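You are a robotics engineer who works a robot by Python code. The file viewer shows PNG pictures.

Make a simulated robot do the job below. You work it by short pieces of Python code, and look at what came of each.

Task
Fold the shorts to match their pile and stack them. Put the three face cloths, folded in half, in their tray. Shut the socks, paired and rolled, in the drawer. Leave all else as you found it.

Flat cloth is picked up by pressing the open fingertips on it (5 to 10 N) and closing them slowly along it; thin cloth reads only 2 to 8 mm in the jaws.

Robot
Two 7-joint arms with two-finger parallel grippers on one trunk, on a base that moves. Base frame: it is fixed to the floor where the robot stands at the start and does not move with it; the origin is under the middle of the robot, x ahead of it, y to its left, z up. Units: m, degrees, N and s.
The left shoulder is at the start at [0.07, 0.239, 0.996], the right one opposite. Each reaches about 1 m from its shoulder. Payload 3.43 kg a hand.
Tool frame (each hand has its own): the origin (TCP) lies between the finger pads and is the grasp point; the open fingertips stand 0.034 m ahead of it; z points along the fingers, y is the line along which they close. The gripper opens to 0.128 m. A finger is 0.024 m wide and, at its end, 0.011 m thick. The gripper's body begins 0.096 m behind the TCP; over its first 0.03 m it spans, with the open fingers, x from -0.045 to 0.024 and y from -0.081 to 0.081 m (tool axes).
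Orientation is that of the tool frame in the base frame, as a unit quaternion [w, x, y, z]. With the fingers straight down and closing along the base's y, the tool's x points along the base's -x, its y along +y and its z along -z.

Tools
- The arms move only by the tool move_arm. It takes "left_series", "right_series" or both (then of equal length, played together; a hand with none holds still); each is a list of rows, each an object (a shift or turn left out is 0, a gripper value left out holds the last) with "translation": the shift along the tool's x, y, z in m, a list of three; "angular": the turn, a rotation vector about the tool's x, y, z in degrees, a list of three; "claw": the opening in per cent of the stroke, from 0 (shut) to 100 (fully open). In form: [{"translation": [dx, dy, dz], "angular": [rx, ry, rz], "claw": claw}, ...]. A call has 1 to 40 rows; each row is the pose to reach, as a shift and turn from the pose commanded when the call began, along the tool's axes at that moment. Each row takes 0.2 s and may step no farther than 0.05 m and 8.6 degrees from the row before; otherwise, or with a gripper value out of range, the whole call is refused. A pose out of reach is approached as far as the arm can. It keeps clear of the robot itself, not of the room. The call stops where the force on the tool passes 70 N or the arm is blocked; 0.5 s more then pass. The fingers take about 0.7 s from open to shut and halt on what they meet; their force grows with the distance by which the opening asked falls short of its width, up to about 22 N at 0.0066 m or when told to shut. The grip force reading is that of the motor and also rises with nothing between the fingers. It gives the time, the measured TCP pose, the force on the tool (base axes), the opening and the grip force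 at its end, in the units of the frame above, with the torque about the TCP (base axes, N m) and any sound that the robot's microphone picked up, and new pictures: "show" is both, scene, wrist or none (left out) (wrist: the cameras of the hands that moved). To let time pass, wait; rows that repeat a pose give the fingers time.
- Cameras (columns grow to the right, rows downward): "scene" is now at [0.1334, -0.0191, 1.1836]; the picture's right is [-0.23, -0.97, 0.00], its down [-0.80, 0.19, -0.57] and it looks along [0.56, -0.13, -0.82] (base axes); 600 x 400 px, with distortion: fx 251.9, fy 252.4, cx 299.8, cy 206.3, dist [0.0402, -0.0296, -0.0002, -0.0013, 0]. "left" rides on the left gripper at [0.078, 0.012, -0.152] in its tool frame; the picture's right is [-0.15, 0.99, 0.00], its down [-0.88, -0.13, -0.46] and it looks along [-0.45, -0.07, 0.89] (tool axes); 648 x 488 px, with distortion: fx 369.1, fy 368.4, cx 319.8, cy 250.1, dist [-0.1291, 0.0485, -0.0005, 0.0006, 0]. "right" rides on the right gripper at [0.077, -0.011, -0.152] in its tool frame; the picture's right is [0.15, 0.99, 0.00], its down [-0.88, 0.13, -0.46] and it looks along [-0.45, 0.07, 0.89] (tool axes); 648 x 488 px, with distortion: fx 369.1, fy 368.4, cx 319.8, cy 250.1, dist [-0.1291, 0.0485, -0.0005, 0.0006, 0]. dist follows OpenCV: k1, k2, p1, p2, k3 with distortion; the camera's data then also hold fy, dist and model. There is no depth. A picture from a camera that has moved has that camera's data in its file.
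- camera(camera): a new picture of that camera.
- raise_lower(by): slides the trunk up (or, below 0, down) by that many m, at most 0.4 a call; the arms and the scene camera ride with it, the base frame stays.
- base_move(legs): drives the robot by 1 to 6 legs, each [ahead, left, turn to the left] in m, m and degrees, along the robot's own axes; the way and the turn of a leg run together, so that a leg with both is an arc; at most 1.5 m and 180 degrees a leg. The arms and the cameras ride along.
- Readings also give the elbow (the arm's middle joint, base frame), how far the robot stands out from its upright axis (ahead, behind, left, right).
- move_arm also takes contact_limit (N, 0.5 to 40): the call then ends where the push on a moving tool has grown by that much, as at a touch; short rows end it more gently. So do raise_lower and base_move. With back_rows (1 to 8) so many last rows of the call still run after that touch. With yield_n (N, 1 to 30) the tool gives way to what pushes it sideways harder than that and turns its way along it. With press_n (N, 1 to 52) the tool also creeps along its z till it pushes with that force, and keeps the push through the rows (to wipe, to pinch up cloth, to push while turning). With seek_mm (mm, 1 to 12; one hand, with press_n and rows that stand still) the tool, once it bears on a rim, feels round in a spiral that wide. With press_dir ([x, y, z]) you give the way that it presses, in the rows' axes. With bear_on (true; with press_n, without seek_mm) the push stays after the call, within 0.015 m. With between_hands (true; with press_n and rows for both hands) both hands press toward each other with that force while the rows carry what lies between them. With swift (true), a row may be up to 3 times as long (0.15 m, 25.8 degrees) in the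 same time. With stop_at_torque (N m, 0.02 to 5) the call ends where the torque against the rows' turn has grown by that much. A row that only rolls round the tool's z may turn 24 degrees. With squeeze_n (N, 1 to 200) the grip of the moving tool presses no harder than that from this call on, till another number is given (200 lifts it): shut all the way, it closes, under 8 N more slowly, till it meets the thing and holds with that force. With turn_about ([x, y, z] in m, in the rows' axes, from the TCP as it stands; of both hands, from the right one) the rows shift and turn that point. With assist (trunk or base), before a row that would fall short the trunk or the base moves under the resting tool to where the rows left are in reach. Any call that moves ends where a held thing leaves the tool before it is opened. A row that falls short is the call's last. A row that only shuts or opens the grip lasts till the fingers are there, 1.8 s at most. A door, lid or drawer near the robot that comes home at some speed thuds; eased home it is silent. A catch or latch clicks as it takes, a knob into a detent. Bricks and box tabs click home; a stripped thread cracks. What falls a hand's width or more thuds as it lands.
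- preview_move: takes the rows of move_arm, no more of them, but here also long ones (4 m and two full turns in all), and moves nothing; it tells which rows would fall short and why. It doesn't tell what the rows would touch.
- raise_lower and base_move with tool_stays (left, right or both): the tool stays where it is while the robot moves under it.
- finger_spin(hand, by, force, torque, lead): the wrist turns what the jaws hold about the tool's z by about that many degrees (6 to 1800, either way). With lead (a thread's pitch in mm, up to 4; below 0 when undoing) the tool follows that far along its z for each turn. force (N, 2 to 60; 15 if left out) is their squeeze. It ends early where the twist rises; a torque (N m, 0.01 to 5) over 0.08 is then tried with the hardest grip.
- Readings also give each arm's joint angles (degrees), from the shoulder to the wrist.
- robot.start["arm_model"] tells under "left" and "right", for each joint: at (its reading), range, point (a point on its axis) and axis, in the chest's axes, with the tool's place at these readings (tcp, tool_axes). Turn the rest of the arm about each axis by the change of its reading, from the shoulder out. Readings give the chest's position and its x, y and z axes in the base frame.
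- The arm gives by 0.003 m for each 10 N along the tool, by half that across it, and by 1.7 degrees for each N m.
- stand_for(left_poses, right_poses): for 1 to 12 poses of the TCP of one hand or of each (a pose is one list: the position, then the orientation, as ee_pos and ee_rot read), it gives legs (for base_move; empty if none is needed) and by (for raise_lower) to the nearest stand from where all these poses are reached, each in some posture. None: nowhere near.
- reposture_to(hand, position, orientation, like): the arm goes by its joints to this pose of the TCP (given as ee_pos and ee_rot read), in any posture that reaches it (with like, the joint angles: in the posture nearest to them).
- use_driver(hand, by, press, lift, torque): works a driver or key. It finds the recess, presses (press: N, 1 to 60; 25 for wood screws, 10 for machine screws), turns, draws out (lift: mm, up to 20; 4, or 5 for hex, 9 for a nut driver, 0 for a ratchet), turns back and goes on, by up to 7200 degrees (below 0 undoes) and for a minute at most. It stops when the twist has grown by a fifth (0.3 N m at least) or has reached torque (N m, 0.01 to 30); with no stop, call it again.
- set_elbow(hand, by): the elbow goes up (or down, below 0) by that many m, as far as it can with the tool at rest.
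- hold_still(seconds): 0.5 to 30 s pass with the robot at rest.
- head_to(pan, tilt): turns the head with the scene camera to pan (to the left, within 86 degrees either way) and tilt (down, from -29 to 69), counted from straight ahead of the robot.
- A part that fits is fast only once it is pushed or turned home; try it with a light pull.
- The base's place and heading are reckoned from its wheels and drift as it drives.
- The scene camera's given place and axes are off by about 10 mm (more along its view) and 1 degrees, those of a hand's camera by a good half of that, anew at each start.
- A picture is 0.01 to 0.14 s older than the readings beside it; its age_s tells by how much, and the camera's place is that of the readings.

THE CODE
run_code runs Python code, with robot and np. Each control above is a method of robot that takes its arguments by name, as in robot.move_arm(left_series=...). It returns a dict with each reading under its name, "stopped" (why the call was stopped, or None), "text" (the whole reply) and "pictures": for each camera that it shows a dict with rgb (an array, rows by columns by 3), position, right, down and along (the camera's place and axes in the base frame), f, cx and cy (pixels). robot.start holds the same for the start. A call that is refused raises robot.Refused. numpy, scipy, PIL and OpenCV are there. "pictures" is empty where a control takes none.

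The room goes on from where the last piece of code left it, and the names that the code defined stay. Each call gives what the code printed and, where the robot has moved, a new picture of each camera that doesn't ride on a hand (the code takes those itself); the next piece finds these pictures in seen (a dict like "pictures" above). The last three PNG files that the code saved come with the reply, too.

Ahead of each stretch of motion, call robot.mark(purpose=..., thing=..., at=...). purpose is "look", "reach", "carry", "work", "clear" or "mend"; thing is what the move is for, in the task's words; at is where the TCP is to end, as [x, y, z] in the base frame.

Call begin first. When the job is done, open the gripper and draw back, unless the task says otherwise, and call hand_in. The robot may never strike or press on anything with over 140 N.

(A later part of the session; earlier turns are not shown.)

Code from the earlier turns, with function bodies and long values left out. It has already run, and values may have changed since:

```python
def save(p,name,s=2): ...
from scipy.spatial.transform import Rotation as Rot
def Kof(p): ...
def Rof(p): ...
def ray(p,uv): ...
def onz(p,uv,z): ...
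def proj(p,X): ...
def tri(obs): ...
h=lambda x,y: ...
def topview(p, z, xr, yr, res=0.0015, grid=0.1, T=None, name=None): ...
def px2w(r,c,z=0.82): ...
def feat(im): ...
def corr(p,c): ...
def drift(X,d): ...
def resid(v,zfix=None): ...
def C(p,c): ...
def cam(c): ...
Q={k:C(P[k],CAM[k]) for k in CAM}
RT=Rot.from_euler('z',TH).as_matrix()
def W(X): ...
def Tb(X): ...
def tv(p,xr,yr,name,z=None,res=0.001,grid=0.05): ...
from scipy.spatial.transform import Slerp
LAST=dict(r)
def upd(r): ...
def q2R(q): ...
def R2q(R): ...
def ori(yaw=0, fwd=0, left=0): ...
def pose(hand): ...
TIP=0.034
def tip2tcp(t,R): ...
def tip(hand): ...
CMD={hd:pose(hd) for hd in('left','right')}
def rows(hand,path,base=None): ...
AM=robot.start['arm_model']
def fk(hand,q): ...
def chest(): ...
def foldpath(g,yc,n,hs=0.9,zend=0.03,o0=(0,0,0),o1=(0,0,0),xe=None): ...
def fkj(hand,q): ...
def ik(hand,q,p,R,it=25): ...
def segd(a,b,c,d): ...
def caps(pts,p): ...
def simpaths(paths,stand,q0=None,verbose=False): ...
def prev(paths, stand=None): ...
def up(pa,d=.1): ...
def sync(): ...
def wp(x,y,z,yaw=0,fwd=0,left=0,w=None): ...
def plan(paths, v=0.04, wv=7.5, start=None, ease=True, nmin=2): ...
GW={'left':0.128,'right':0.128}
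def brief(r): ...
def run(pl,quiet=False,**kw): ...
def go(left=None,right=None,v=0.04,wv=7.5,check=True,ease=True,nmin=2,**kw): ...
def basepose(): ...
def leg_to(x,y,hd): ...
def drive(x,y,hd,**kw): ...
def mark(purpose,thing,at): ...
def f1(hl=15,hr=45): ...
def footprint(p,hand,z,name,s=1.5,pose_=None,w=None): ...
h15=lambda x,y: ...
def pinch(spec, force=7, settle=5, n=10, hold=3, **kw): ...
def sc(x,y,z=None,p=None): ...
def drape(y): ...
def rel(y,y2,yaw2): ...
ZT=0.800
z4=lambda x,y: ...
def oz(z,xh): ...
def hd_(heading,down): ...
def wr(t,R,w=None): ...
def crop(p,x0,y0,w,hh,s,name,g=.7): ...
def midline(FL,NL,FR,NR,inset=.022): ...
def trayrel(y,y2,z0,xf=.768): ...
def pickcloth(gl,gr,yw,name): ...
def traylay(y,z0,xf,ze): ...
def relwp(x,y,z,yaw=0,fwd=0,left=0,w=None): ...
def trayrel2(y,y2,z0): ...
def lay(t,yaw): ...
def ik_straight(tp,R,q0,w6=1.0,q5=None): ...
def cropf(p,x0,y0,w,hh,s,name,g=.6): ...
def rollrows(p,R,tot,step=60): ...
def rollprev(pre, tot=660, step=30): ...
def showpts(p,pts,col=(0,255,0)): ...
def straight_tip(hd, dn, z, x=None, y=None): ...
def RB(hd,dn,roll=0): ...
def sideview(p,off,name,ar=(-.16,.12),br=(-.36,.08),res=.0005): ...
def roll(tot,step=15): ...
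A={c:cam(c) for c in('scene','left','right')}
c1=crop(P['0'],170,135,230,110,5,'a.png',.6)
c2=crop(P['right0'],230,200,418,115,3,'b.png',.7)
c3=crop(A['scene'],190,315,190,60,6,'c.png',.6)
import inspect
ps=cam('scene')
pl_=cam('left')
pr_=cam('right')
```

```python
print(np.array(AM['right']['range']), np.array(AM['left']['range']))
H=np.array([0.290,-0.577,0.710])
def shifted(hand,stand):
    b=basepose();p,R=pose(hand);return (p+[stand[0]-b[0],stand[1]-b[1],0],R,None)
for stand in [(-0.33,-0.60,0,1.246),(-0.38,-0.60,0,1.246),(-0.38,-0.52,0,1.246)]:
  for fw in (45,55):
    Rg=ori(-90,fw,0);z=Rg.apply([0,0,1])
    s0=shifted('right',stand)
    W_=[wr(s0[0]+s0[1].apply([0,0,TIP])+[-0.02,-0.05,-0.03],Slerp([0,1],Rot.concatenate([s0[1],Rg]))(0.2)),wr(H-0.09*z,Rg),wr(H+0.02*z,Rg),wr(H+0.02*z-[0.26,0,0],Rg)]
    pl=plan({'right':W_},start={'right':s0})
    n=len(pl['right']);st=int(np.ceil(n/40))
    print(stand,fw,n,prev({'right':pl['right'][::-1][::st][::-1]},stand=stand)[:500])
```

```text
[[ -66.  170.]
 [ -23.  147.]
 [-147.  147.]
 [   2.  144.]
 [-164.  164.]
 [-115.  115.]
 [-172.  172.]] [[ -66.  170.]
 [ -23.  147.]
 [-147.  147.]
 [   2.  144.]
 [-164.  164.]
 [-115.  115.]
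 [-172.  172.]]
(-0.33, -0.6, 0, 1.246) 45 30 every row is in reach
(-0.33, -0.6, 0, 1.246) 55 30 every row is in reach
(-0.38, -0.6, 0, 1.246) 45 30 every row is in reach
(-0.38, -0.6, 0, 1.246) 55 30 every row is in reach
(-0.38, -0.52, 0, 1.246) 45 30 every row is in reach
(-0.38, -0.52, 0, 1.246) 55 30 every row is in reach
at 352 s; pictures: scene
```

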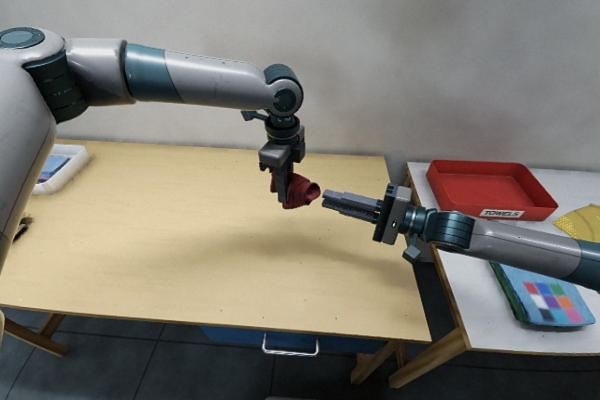

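```python
def lay(yaw,lean):
    # lean about the tool x so that the near (cuff) face turns down
    R=ori(yaw);n=np.array([np.cos(np.radians(yaw-90)),np.sin(np.radians(yaw-90)),0])
    ax=np.cross(n,[0,0,-1.]);return Rot.from_rotvec(ax*np.radians(lean))*R
print(lay(-110,30).apply([0,0,1]),lay(-180,30).apply([0,0,1]),lay(-180,30).apply([1,0,0]))
for stand in [(-0.36,-0.60,0,1.246),(-0.36,-0.66,0,1.246)]:
  for yaw,ln in[(-110,25),(-150,35),(-180,35),(-180,45),(0,30)]:
    s0=shifted('left',stand);R=lay(yaw,ln)
    W_=[wr([0.19,-0.50,0.88],R),wr([0.19,-0.55,0.635],R)]
    pl=plan({'left':W_},start={'left':s0})
    n=len(pl['left']);st=int(np.ceil(n/40))
    print(stand,yaw,ln,n,prev({'left':pl['left'][::-1][::st][::-1]},stand=stand)[:300])
```

```text
[ 0.4698 -0.171  -0.866 ] [ 0.    -0.5   -0.866] [1. 0. 0.]
(-0.36, -0.6, 0, 1.246) -110 25 12 every row is in reach
(-0.36, -0.6, 0, 1.246) -150 35 16 every row is in reach
(-0.36, -0.6, 0, 1.246) -180 35 19 every row is in reach
(-0.36, -0.6, 0, 1.246) -180 45 20 every row is in reach
(-0.36, -0.6, 0, 1.246) 0 30 24 left hand would fall short: row 17, 18, 19, 20, 21, 22, 23, 24 (row 17: the arm would meet the other arm; short by 0.004 m and 1.0 degrees; another posture of the arm reaches the last pose; with assist the robot looks for a place from which the rows are in reach)
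(-0.36, -0.66, 0, 1.246) -110 25 13 every row is in reach
(-0.36, -0.66, 0, 1.246) -150 35 16 every row is in reach
(-0.36, -0.66, 0, 1.246) -180 35 19 every row is in reach
(-0.36, -0.66, 0, 1.246) -180 45 20 every row is in reach
(-0.36, -0.66, 0, 1.246) 0 30 24 left hand would fall short: row 20, 21, 22, 23, 24 (row 20: the arm would meet the other arm; short by 0.037 m and 0.0 degrees; another posture of the arm reaches the last pose; with assist the robot looks for a place from which the rows are in reach)
at 352 s; pictures: scene
```

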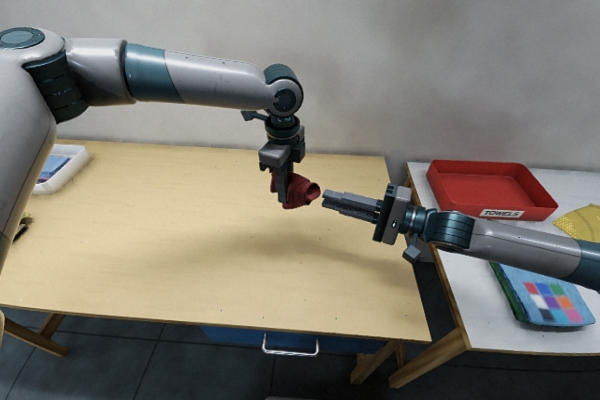

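```python
mark('reach','drawer handle',[0.29,-0.577,0.71])
r=drive(-0.355,-0.607,0)
ps2=cam('scene');save(ps2,'s.png',2)
```

```text
t=355.2 stopped=None
 left tip [ 0.2423 -0.5426  0.9786] F [0.2, 0.6, 0.0] w 0.0175 g 11.9 q [ 100   22 -104   98   98  -79  -36]
 right tip [ 0.2067 -0.6361  1.0252] F [2.4, -4.0, -1.5] w 0.0145 g 0.1 q [ 60  55 -87 119  32   8 129]
 base [-0.3612 -0.6044 -0.2   ]
at 355 s; pictures: scene, s.png
```

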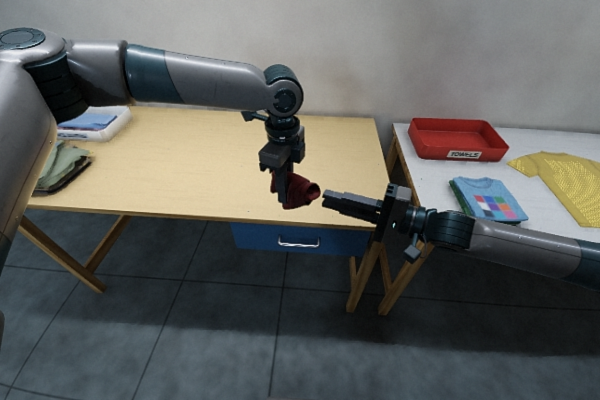

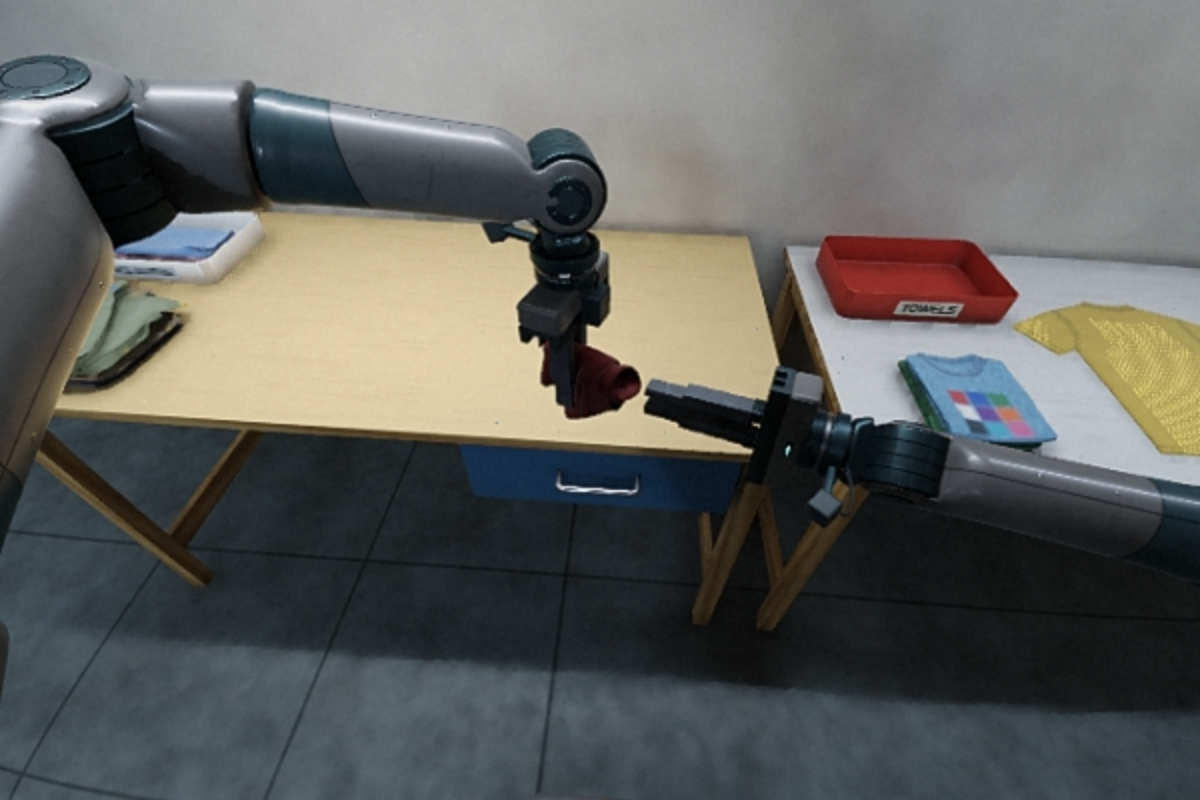

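```python
m1=crop(ps,190,315,220,60,5,'a.png');m2=crop(ps2,215,210,170,55,7,'b.png')
print(proj(ps2,W(np.array([[0.29,-0.51,0.71],[0.29,-0.643,0.71]]))),proj(ps,W(np.array([[0.29,-0.51,0.71],[0.29,-0.643,0.71]]))))
```

```text
[[280.11   242.7815]
 [318.1362 244.9891]] [[264.3074 351.7271]
 [316.0666 355.4021]]
at 355 s; pictures: a.png, b.png
```

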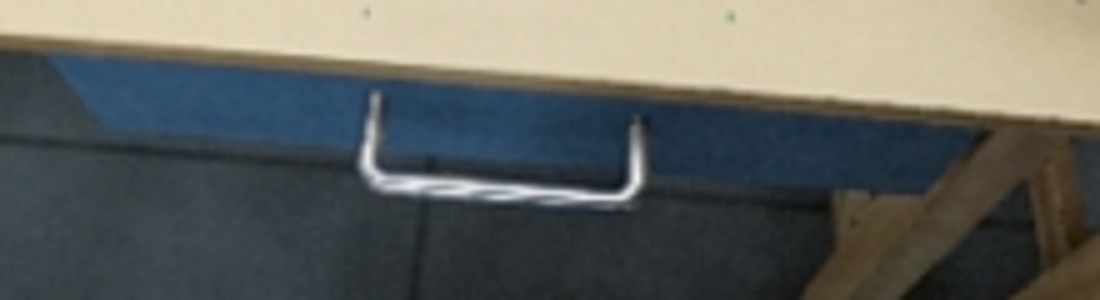

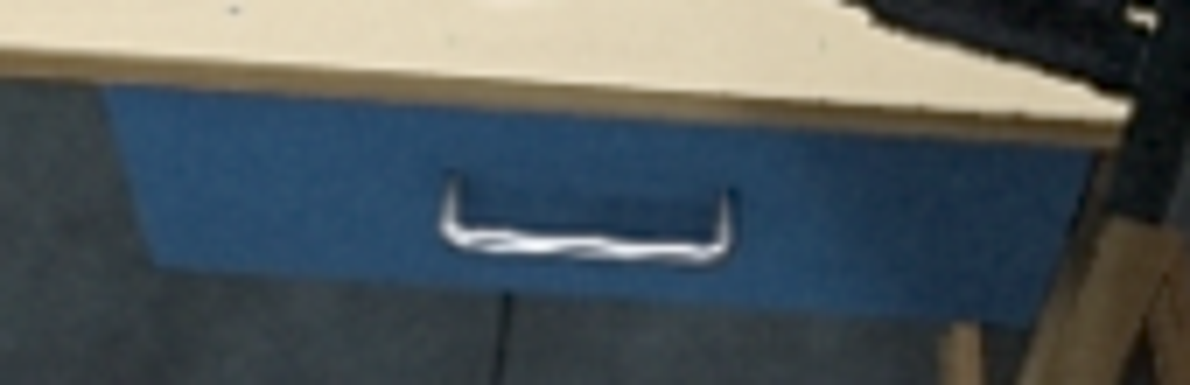

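```python
for a,b,nm in [((372,178),(452,236),'bar L'),((634,198),(722,254),'bar R'),((376,92),(455,174),'post L'),((638,118),(727,190),'post R'),((104,130),(158,266),'front BL')]:
    X,e=tri([(ps,m1(*a)),(ps2,m2(*b))]);print(nm,Tb(X),e)
print('edge',[Tb(onz(ps2,[m2(*u)],0.8)) for u in[(100,52),(600,86),(1100,118)]],[Tb(onz(ps,[m1(*u)],0.8)) for u in[(50,38),(550,77),(1050,122)]])
```

```text
bar L [ 0.2964 -0.5061  0.6971] [0.0009, 0.0009]
bar R [ 0.296  -0.6435  0.6958] [0.0011, 0.0011]
post L [ 0.3394 -0.5016  0.6913] [0.0001, 0.0001]
post R [ 0.3331 -0.6451  0.6996] [0.0008, 0.0008]
front BL [ 0.337  -0.3271  0.5916] [0.0006, 0.0006]
edge [array([ 0.3194, -0.3395,  0.8   ]), array([ 0.3153, -0.5779,  0.8   ]), array([ 0.3129, -0.8111,  0.8   ])] [array([ 0.3229, -0.3557,  0.8   ]), array([ 0.3199, -0.5978,  0.8   ]), array([ 0.3161, -0.8326,  0.8   ])]
at 355 s; pictures: none, as the robot has not moved
```

```python
H=np.array([0.293,-0.575,0.700])
Rg=ori(-90,50,0);zg=Rg.apply([0,0,1])
R0=CMD['right'][1];t0=tip('right');S=Slerp([0,1],Rot.concatenate([R0,Rg]))
mark('reach','drawer handle',tip2tcp(H+0.02*zg,Rg))
r=go(right=[wr(t0+[-0.015,-0.035,-0.035],S(0.15),0.018),wr([0.19,-0.63,0.86],S(0.7),0.026),wr(H-0.07*zg,Rg,0.028)])
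pr1=cam('right');ps3=cam('scene');save(pr1,'r.png',1.5);save(ps3,'s.png',2)
```

```text
t=359.0 stopped=None
 left tip [ 0.2418 -0.5413  0.9789] F [-0.2, 0.5, 0.5] w 0.0175 g 11.5 q [ 100   22 -104   98   98  -79  -36]
 right tip [ 0.2395 -0.5751  0.7452] F [2.0, -2.2, -0.8] w 0.0274 g 0.1 q [ 17   5 -54 104 -25 -81 145]
 right joints allow a turn about the tool's z of: [40.0, -360.0]
at 359 s; pictures: scene, r.png, s.png
```

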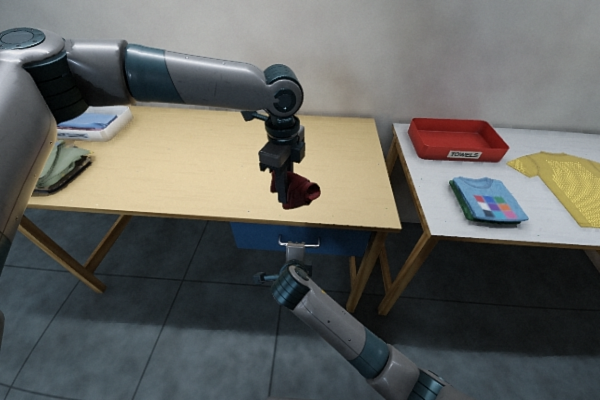

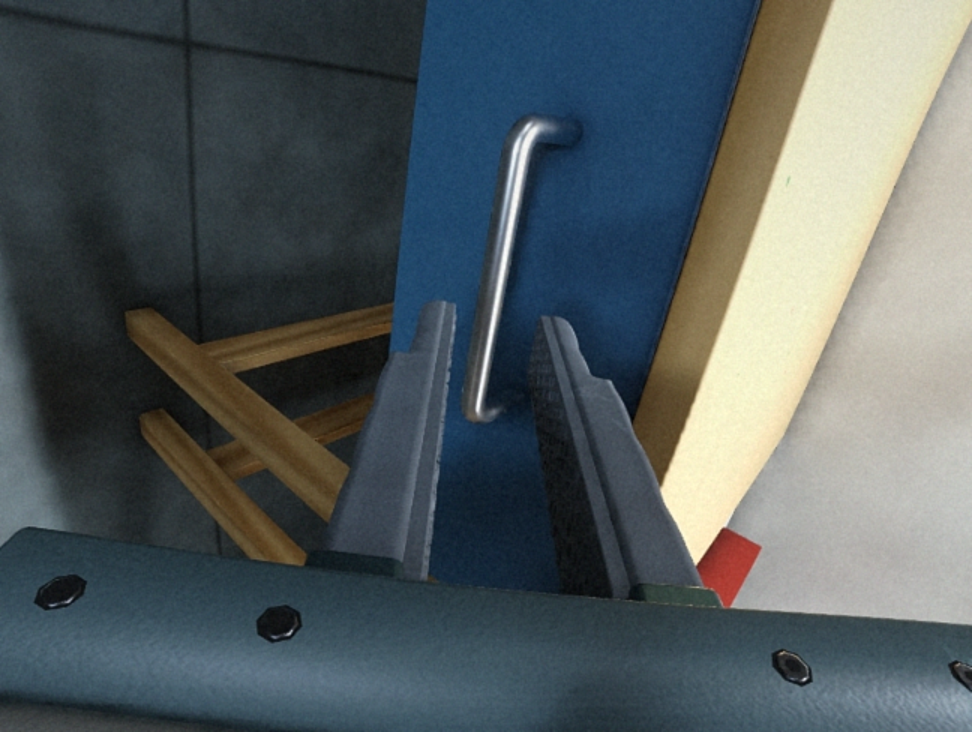

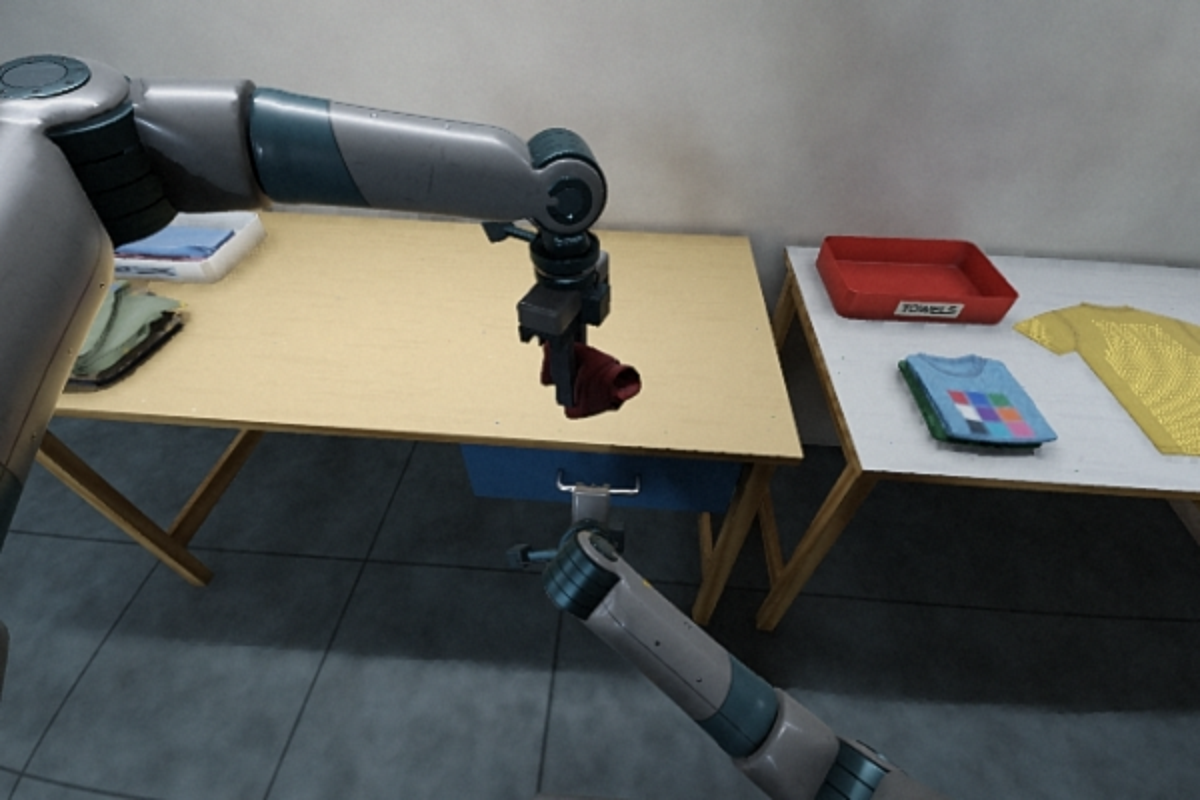

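```python
f=lambda x,y:((x+.5)/1.5-.5,(y+.5)/1.5-.5)
p,R=pose('right');t=tip('right')
for a,b,c,nm in [((372,178),(452,236),(523,125),'bar L'),((634,198),(722,254),(472,414),'bar R'),((376,92),(455,174),(570,132),'post L')]:
    X,e=tri([(ps,m1(*a)),(ps2,m2(*b)),(pr1,f(*c))]);print(nm,Tb(X),e,R.inv().apply(Tb(X)-t))
    X,e=tri([(ps2,m2(*b)),(pr1,f(*c))]);print('   ',Tb(X),e,R.inv().apply(Tb(X)-t))
# by length of the bar
o=Tb(pr1['position']);d=[RT.T@ray(pr1,[f(*c)])[0] for c in[(523,125),(472,414)]]
d=[x/(x@zg) for x in d];s=0.137/np.linalg.norm(d[0]-d[1]);print([o+x*s for x in d],[R.inv().apply(o+x*s-t) for x in d])
print('tips',proj(pr1,W(np.array([t+R.apply([0.012,s*0.0137,0]) for s in(-1,1)])))*1.5)
# table edge seen by the wrist camera
print([Tb(onz(pr1,[f(*u)],0.8)) for u in[(833,2),(750,245),(668,480)]])
Rg2=Rg
pl=plan({'right':[wr(H+0.02*zg,Rg),wr(H+0.02*zg-[0.28,0,0],Rg)]});print(prev(pl))
```

```text
bar L [ 0.2934 -0.5067  0.7054] [0.0017, 0.0023, 0.0016] [0.0685 0.0048 0.0667]
    [ 0.2869 -0.5063  0.7115] [0.0008, 0.0008] [0.0688 0.0052 0.0578]
bar R [ 0.2908 -0.6437  0.7072] [0.0025, 0.0029, 0.0019] [-0.0685  0.0038  0.0639]
    [ 0.2851 -0.6415  0.7116] [0.0001, 0.0001] [-0.0663  0.0035  0.0567]
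post L [ 0.3335 -0.5043  0.7044] [0.0022, 0.0033, 0.0023] [0.0709 0.0299 0.098 ]
    [ 0.3239 -0.5051  0.712 ] [0.0009, 0.0009] [0.07   0.0294 0.0857]
[array([ 0.2873, -0.5056,  0.7116]), array([ 0.2865, -0.6426,  0.7105])] [array([0.0695, 0.0055, 0.0581]), array([-0.0675,  0.0035,  0.0584])]
tips [[450.6621 298.734 ]
 [529.0485 309.3951]]
[array([ 0.3365, -0.4461,  0.8   ]), array([ 0.3347, -0.5345,  0.8   ]), array([ 0.3412, -0.6578,  0.8   ])]
every row is in reach
at 359 s; pictures: scene
```

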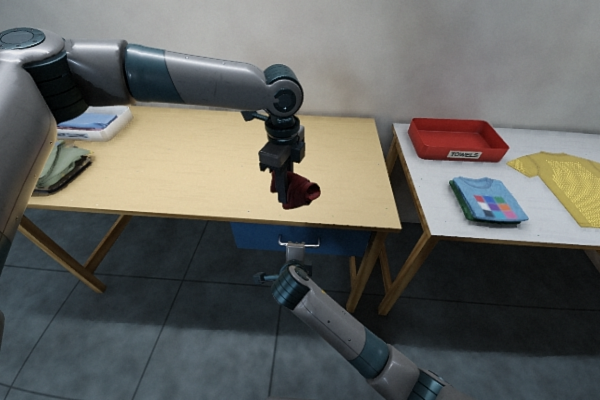

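```python
H=t+R.apply([0.001,0.002,0.059]);print(H)
mark('reach','drawer handle',tip2tcp(H+0.018*zg,Rg))
r=go(right=[wr(H+0.018*zg,Rg)],v=0.022)
pr2=cam('right');save(pr2,'r0.png',1.2)
if not r['stopped'] and np.linalg.norm(np.array(r['right_ft_force'])-[2.0,-2.2,-0.8])<5:
    p,R=CMD['right'];r=run({'right':[(p,R,0.0)]},squeeze_n=200)
    pr3=cam('right');save(pr3,'r.png',1.2)
```

```text
[ 0.2858 -0.5742  0.7086]
t=360.7 stopped=None
 left tip [ 0.2417 -0.5413  0.9789] F [-0.1, 0.3, 0.6] w 0.0175 g 11.4 q [ 100   22 -104   98   98  -79  -36]
 right tip [ 0.2999 -0.5739  0.6967] F [1.2, -1.5, -0.7] w 0.0274 g 0.1 q [ 20   3 -52  88 -23 -69 148]
 right joints allow a turn about the tool's z of: [40.0, -360.0]
t=361.3 stopped=None
 left tip [ 0.2419 -0.5411  0.9788] F [-0.2, 0.4, 0.3] w 0.0175 g 11.6 q [ 100   22 -104   98   98  -79  -36]
 right tip [ 0.2996 -0.5739  0.6966] F [0.6, 0.2, -0.8] w 0.0116 g 22.0 q [ 20   3 -52  89 -23 -69 148]
 right joints allow a turn about the tool's z of: [40.0, -360.0]
at 361 s; pictures: scene, r0.png, r.png
```

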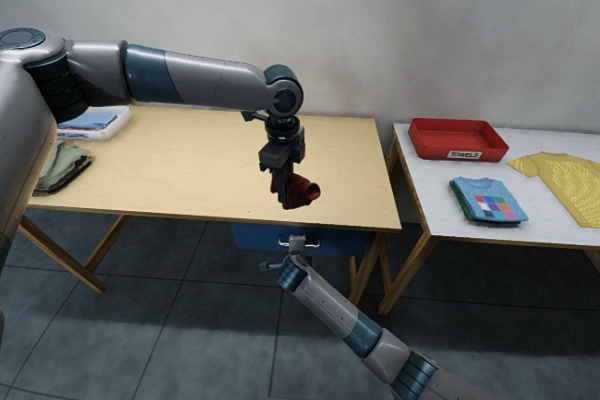

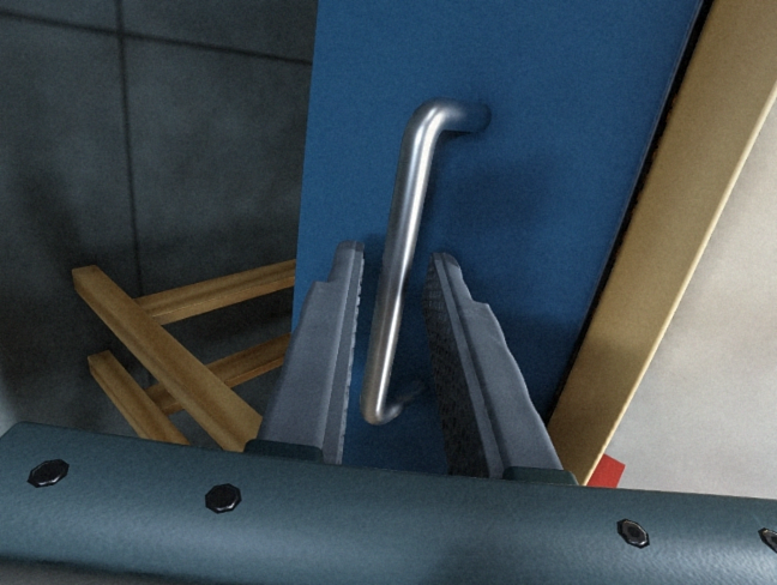

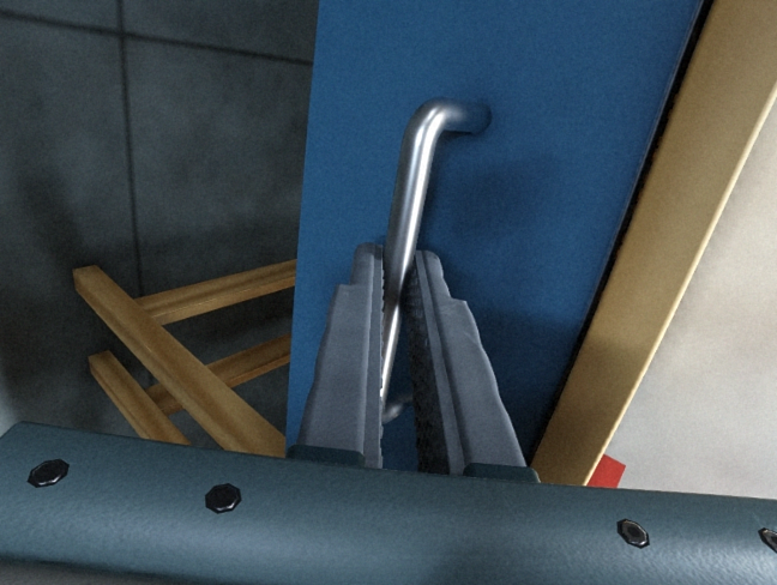

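```python
pH,RH=CMD['right'];TIP_SHUT=tip('right').copy();F0=np.array(r['right_ft_force'])
mark('work','drawer',pH-[0.24,0,0])
r=go(right=[(pH-[0.18,0,0],RH,None)],v=0.018,yield_n=8)
ps4=cam('scene');pr4=cam('right');pl4=cam('left');save(ps4,'s.png',2);save(pr4,'r.png',1.2);save(pl4,'l.png',1.2)
```

```text
t=364.2 stopped=None
 left tip [ 0.242  -0.5405  0.9787] F [0.4, 0.2, 0.1] w 0.0175 g 12.1 q [ 100   22 -104   98   98  -79  -36]
 right tip [ 0.1247 -0.5714  0.6967] F [11.0, 7.9, -0.7] w 0.0119 g 22.4 q [  1   5 -57 109 -39 -76 148]
 right joints allow a turn about the tool's z of: [40.0, -360.0]
at 365 s; pictures: scene, s.png, r.png, l.png
```

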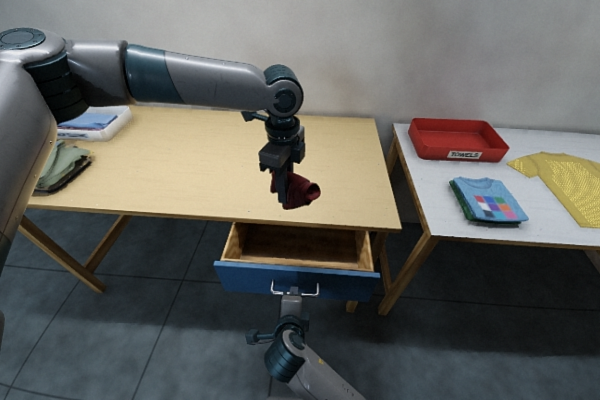

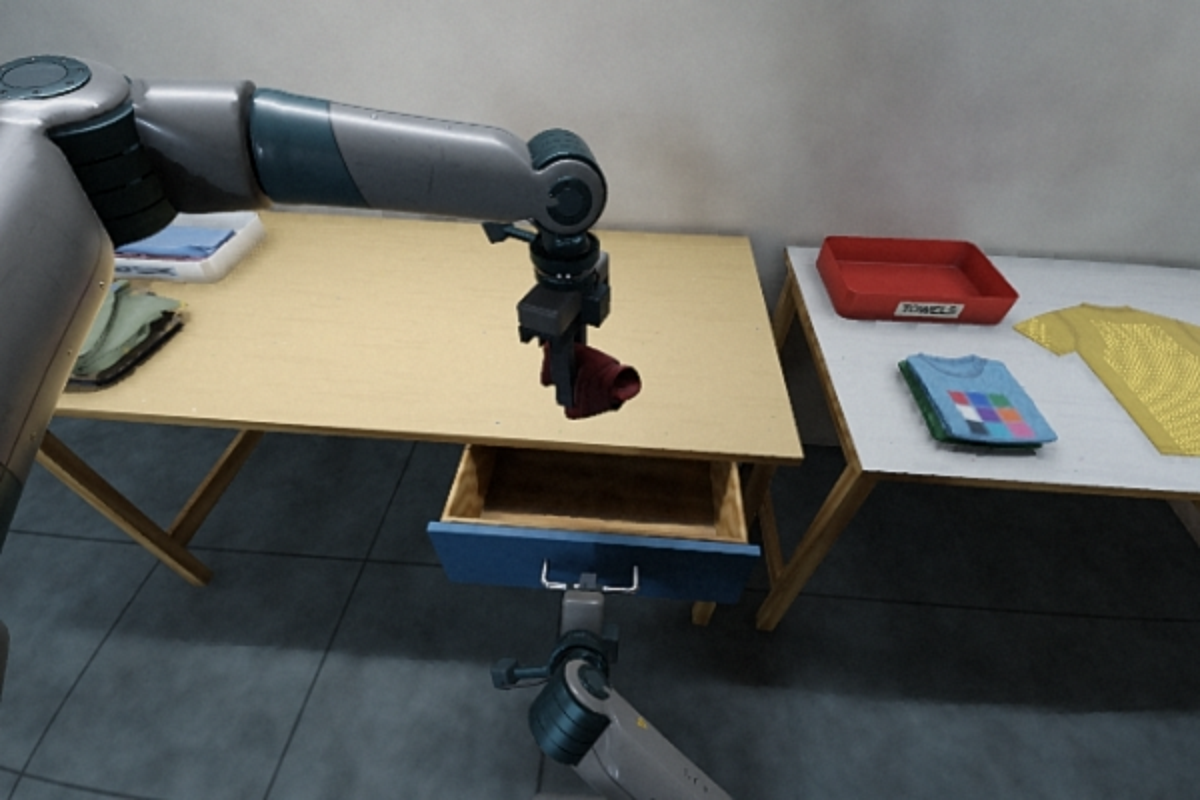

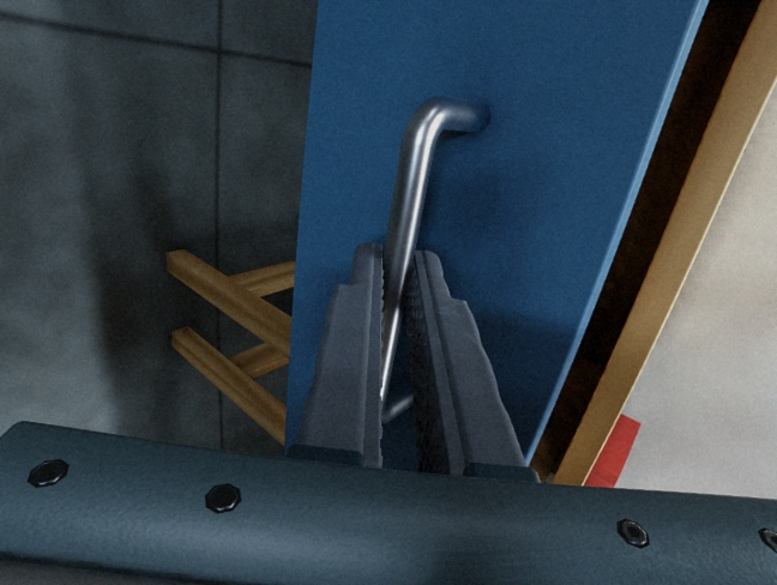

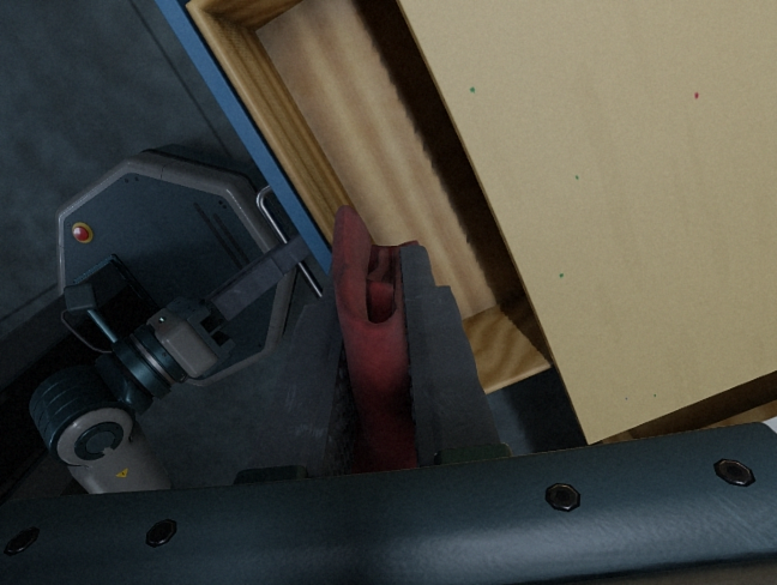

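```python
p,R=CMD['right']
mark('work','drawer',p+[-0.10,0.004,0])
r=run({'right':[(p+np.array([-0.10*u,0.0025*u+0.0015*min(1,3*u),0]),R,None) for u in np.linspace(0,1,11)[1:]]},contact_limit=14)
ps5=cam('scene');pl5=cam('left');save(ps5,'s.png',2);crop(pl5,0,0,648,488,1.5,'l.png')
print(TIP_SHUT-tip('right'))
```

```text
t=369.1 stopped=None
 left tip [ 0.2421 -0.5411  0.9786] F [0.7, 0.5, 0.3] w 0.0175 g 11.6 q [ 100   22 -104   98   98  -79  -36]
 right tip [ 0.0251 -0.57    0.6966] F [11.5, 2.1, -0.7] w 0.0119 g 22.4 q [ -9   7 -63 114 -49 -78 151]
 right joints allow a turn about the tool's z of: [30.0, -360.0]
[ 0.2745 -0.0039 -0.    ]
at 369 s; pictures: scene, s.png, l.png
```

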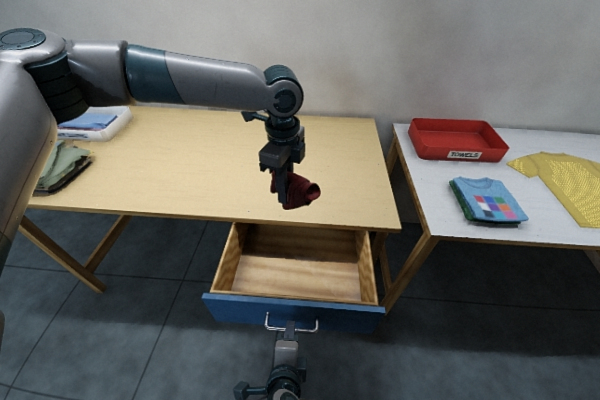

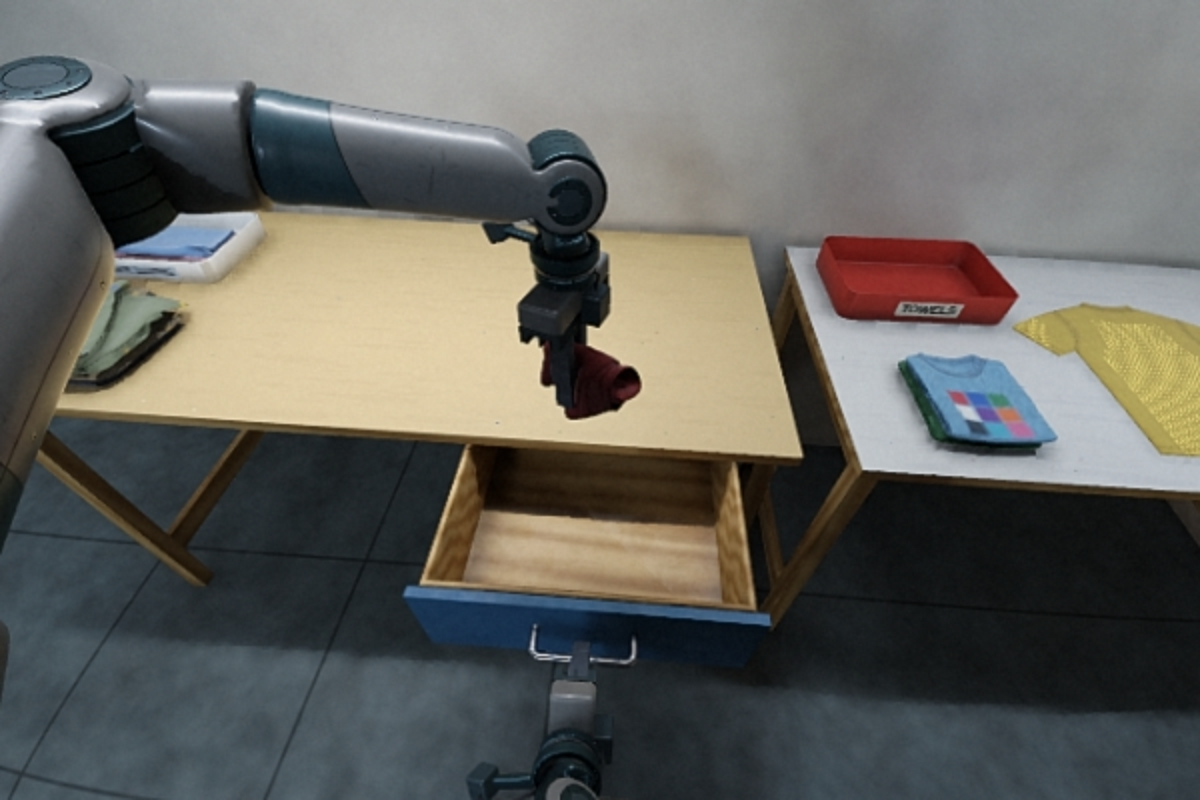

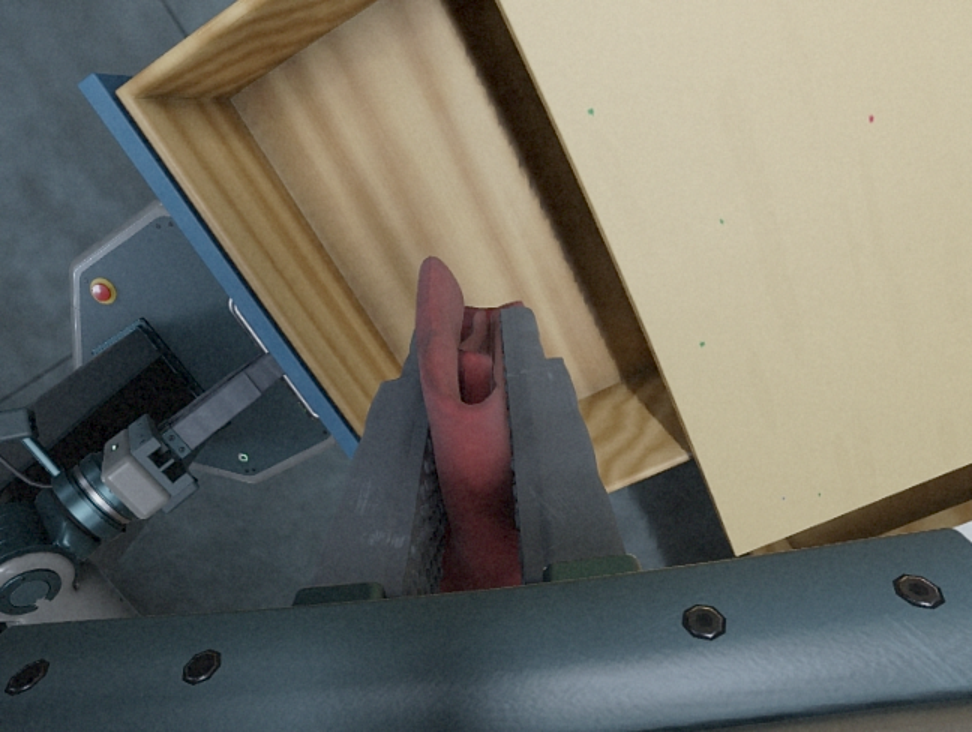

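```python
g=lambda x,y:((x+.5)/2-.5,(y+.5)/2-.5)
X,e=tri([(ps5,g(428,580)),(pl5,f(134,96))]);print('inner top FL',Tb(X),e)
X2,e=tri([(ps5,g(406,587)),(pl5,f(94,73))]);print('blue top',Tb(X2),e)
for z in(0.60,0.61,0.62,0.63,0.64,0.65):
    print(z,Tb(onz(pl5,[f(230,98)],z)),Tb(onz(pl5,[f(376,2)],z)),Tb(onz(ps5,[g(484,510)],z)),Tb(onz(ps5,[g(462,580)],z)),Tb(onz(ps5,[g(722,600)],z)),Tb(onz(pl5,[f(620,383)],z)))
print('edge',[Tb(onz(pl5,[f(*u)],0.8)) for u in[(497,2),(620,285),(735,553)]])
pr5=cam('right');save(pr5,'r.png',1.2)
crop(ps5,255,160,80,60,10,'a.png')
```

```text
inner top FL [ 0.0822 -0.3516  0.7688] [0.0005, 0.0005]
blue top [ 0.0693 -0.327   0.7716] [0.0015, 0.0015]
0.6 [ 0.0794 -0.3514  0.6   ] [ 0.2429 -0.3526  0.6   ] [ 0.3003 -0.3545  0.6   ] [ 0.1596 -0.3475  0.6   ] [ 0.1542 -0.7957  0.6   ] [ 0.2871 -0.811   0.6   ]
0.61 [ 0.0829 -0.3535  0.61  ] [ 0.2436 -0.3547  0.61  ] [ 0.2943 -0.3574  0.61  ] [ 0.1552 -0.3505  0.61  ] [ 0.1498 -0.7934  0.61  ] [ 0.2869 -0.805   0.61  ]
0.62 [ 0.0864 -0.3556  0.62  ] [ 0.2442 -0.3568  0.62  ] [ 0.2882 -0.3602  0.62  ] [ 0.1508 -0.3535  0.62  ] [ 0.1455 -0.791   0.62  ] [ 0.2868 -0.799   0.62  ]
0.63 [ 0.09   -0.3577  0.63  ] [ 0.2448 -0.3589  0.63  ] [ 0.2821 -0.3631  0.63  ] [ 0.1464 -0.3565  0.63  ] [ 0.1411 -0.7887  0.63  ] [ 0.2866 -0.7929  0.63  ]
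0.64 [ 0.0935 -0.3598  0.64  ] [ 0.2455 -0.361   0.64  ] [ 0.276 -0.366  0.64 ] [ 0.142  -0.3594  0.64  ] [ 0.1368 -0.7864  0.64  ] [ 0.2865 -0.7869  0.64  ]
0.65 [ 0.097  -0.3619  0.65  ] [ 0.2461 -0.3631  0.65  ] [ 0.2699 -0.3689  0.65  ] [ 0.1375 -0.3624  0.65  ] [ 0.1324 -0.784   0.65  ] [ 0.2863 -0.7809  0.65  ]
edge [array([ 0.3165, -0.4276,  0.8   ]), array([ 0.3127, -0.6189,  0.8   ]), array([ 0.3154, -0.9109,  0.8   ])]
at 370 s; pictures: r.png, a.png
```

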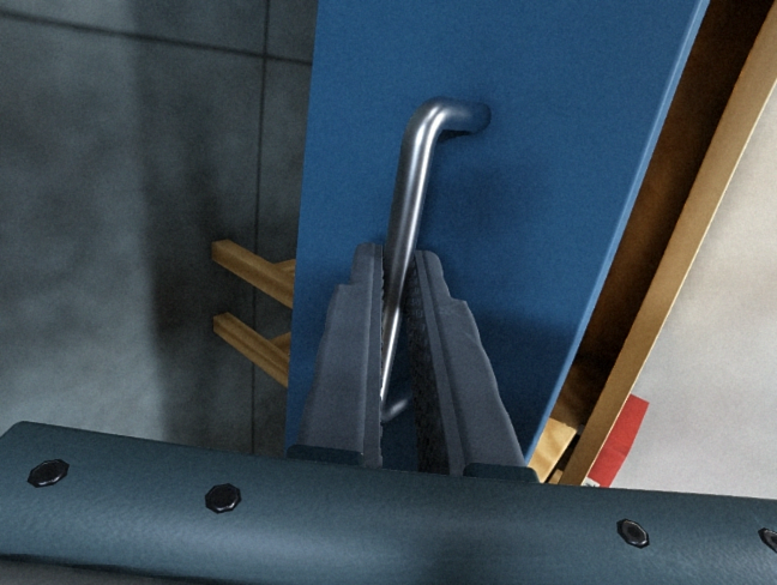

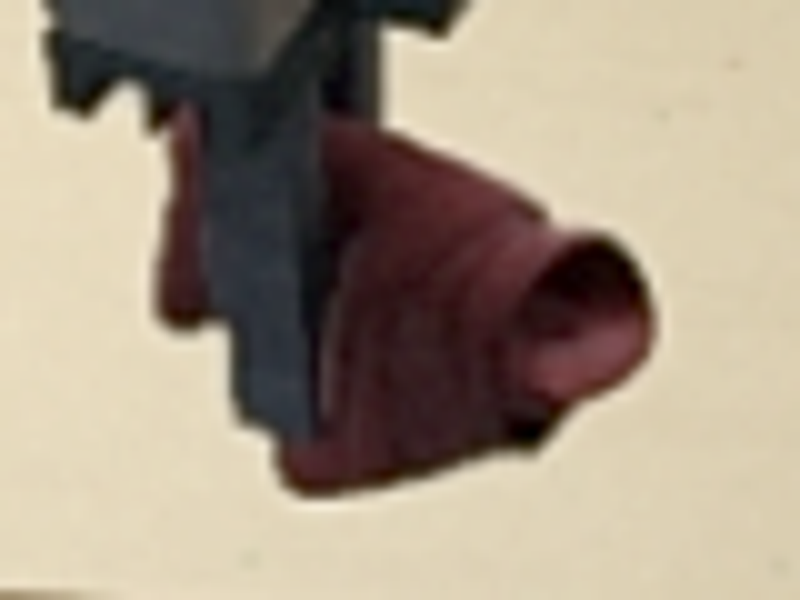

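```python
def hull(w=0.05):
    P=[]
    for x in(-.012,.012):
        for s in(-1,1):
            P+= [(x,s*(w/2+.011),.034),(x,s*(w/2+.02),0),(x,s*(w/2+.025),-.09)]
    P+=[(x,y,z) for x in(-.045,.024) for y in(-.081,0,.081) for z in(-.096,-.135)]
    P+=[(.078+a,.012+b,-.152+c) for a in(-.02,.025) for b in(-.022,.022) for c in(-.035,.005)]
    P+=[(.05*np.cos(a),.05*np.sin(a),z) for a in np.arange(0,6.28,.5) for z in(-.16,-.2,-.24,-.28)]
    P+=[(-.085,y,z) for y in(-.02,.02) for z in(.04,-.03)]
    return np.array(P)
def clear(p,R,w=0.05):
    Q=p+R.apply(hull(w));lo=Q[Q[:,2]<0.785];l2=Q[Q[:,2]<0.815]
    if len(l2)==0: return None
    return np.round([ (lo[:,0].min()-0.082) if len(lo) else 1,0.314-l2[:,0].max(),(-0.352-lo[:,1].max()) if len(lo) else 1,Q[:,2].min()-0.612],3)
for yaw in(-150,-160,-170):
    R=lay(yaw,45);print(yaw,clear(*wr([0.235,-0.63,0.642],R)[:2]))
RL=lay(-160,45);R0=CMD['left'][1];S=Slerp([0,1],Rot.concatenate([R0,RL]))
WL=[wr([0.232,-0.61,0.86],S(0.8)),wr([0.232,-0.63,0.76],RL),wr([0.232,-0.63,0.665],RL)]
pl=plan({'left':WL},v=0.035)
for w in pl['left']: print(w[0]+w[1].apply([0,0,TIP]),clear(w[0],w[1],0.018))
print(prev(pl))
q=LAST['left_joint angles'];cp,cR=chest()
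for w in pl['left']:
    q,e,pts,_=ik('left',q,cR.T@(w[0]-cp),cR.T@w[1].as_matrix())
print(q,e,pts@cR.T+cp)
```

```text
-150 [0.026 0.042 0.095 0.005]
-160 [0.05  0.018 0.086 0.005]
-170 [ 0.059 -0.004  0.079  0.005]
[ 0.2413 -0.5447  0.9764] None
[ 0.2397 -0.5524  0.9699] None
[ 0.2376 -0.5624  0.9582] None
[ 0.2358 -0.5722  0.9435] None
[ 0.2343 -0.5817  0.9262] None
[ 0.2331 -0.5909  0.9069] None
[ 0.2323 -0.5998  0.8862] None
[ 0.232  -0.6083  0.8645] None
[ 0.2321 -0.6162  0.8385] None
[ 0.2322 -0.6241  0.805 ] [1.    0.077 1.    0.178]
[ 0.2321 -0.6294  0.7698] [0.067 0.066 0.231 0.14 ]
[ 0.232  -0.63    0.7362] [0.05  0.066 0.13  0.106]
[ 0.232  -0.63    0.7024] [0.047 0.066 0.104 0.072]
[ 0.232  -0.63    0.6769] [0.047 0.031 0.104 0.047]
[ 0.232 -0.63   0.665] [0.047 0.031 0.104 0.035]
every row is in reach
[  63.409    26.3015 -113.3678   86.2486   51.3213  -11.1718  -75.4356] 0.00022147022178085532 [[-0.2887 -0.4381  1.2467]
 [-0.2886 -0.3619  1.2466]
 [-0.1855 -0.3052  1.1949]
 [ 0.0611 -0.1997  1.0568]
 [ 0.1124 -0.269   0.9845]
 [ 0.1666 -0.4506  0.856 ]
 [ 0.1799 -0.4871  0.8171]]
at 370 s; pictures: scene
```

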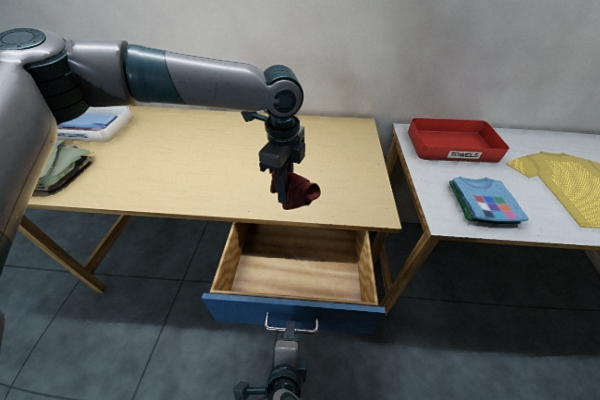

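```python
RL=lay(-160,45);S=Slerp([0,1],Rot.concatenate([CMD['left'][1],RL]))
WL=[wr([0.224,-0.61,0.86],S(0.8)),wr([0.22,-0.63,0.76],RL),wr([0.22,-0.63,0.668],RL)]
mark('carry','socks',tip2tcp([0.22,-0.63,0.642],RL))
r=go(left=WL,v=0.032)
ps6=cam('scene');pl6=cam('left');save(ps6,'s.png',2);crop(pl6,0,0,648,488,1.5,'l.png');crop(ps6,260,235,110,80,8,'a.png')
```

```text
t=373.8 stopped=None
 left tip [ 0.2195 -0.6295  0.6677] F [0.2, 0.9, 0.4] w 0.0168 g 11.8 q [  62   28 -111   90   45  -14  -71]
 right tip [ 0.0239 -0.5699  0.6967] F [10.0, 0.5, -0.7] w 0.0119 g 22.0 q [ -9   7 -63 115 -49 -79 151]
 left joints allow a turn about the tool's z of: [230.0, -320.0]
at 374 s; pictures: scene, s.png, l.png, a.png
```

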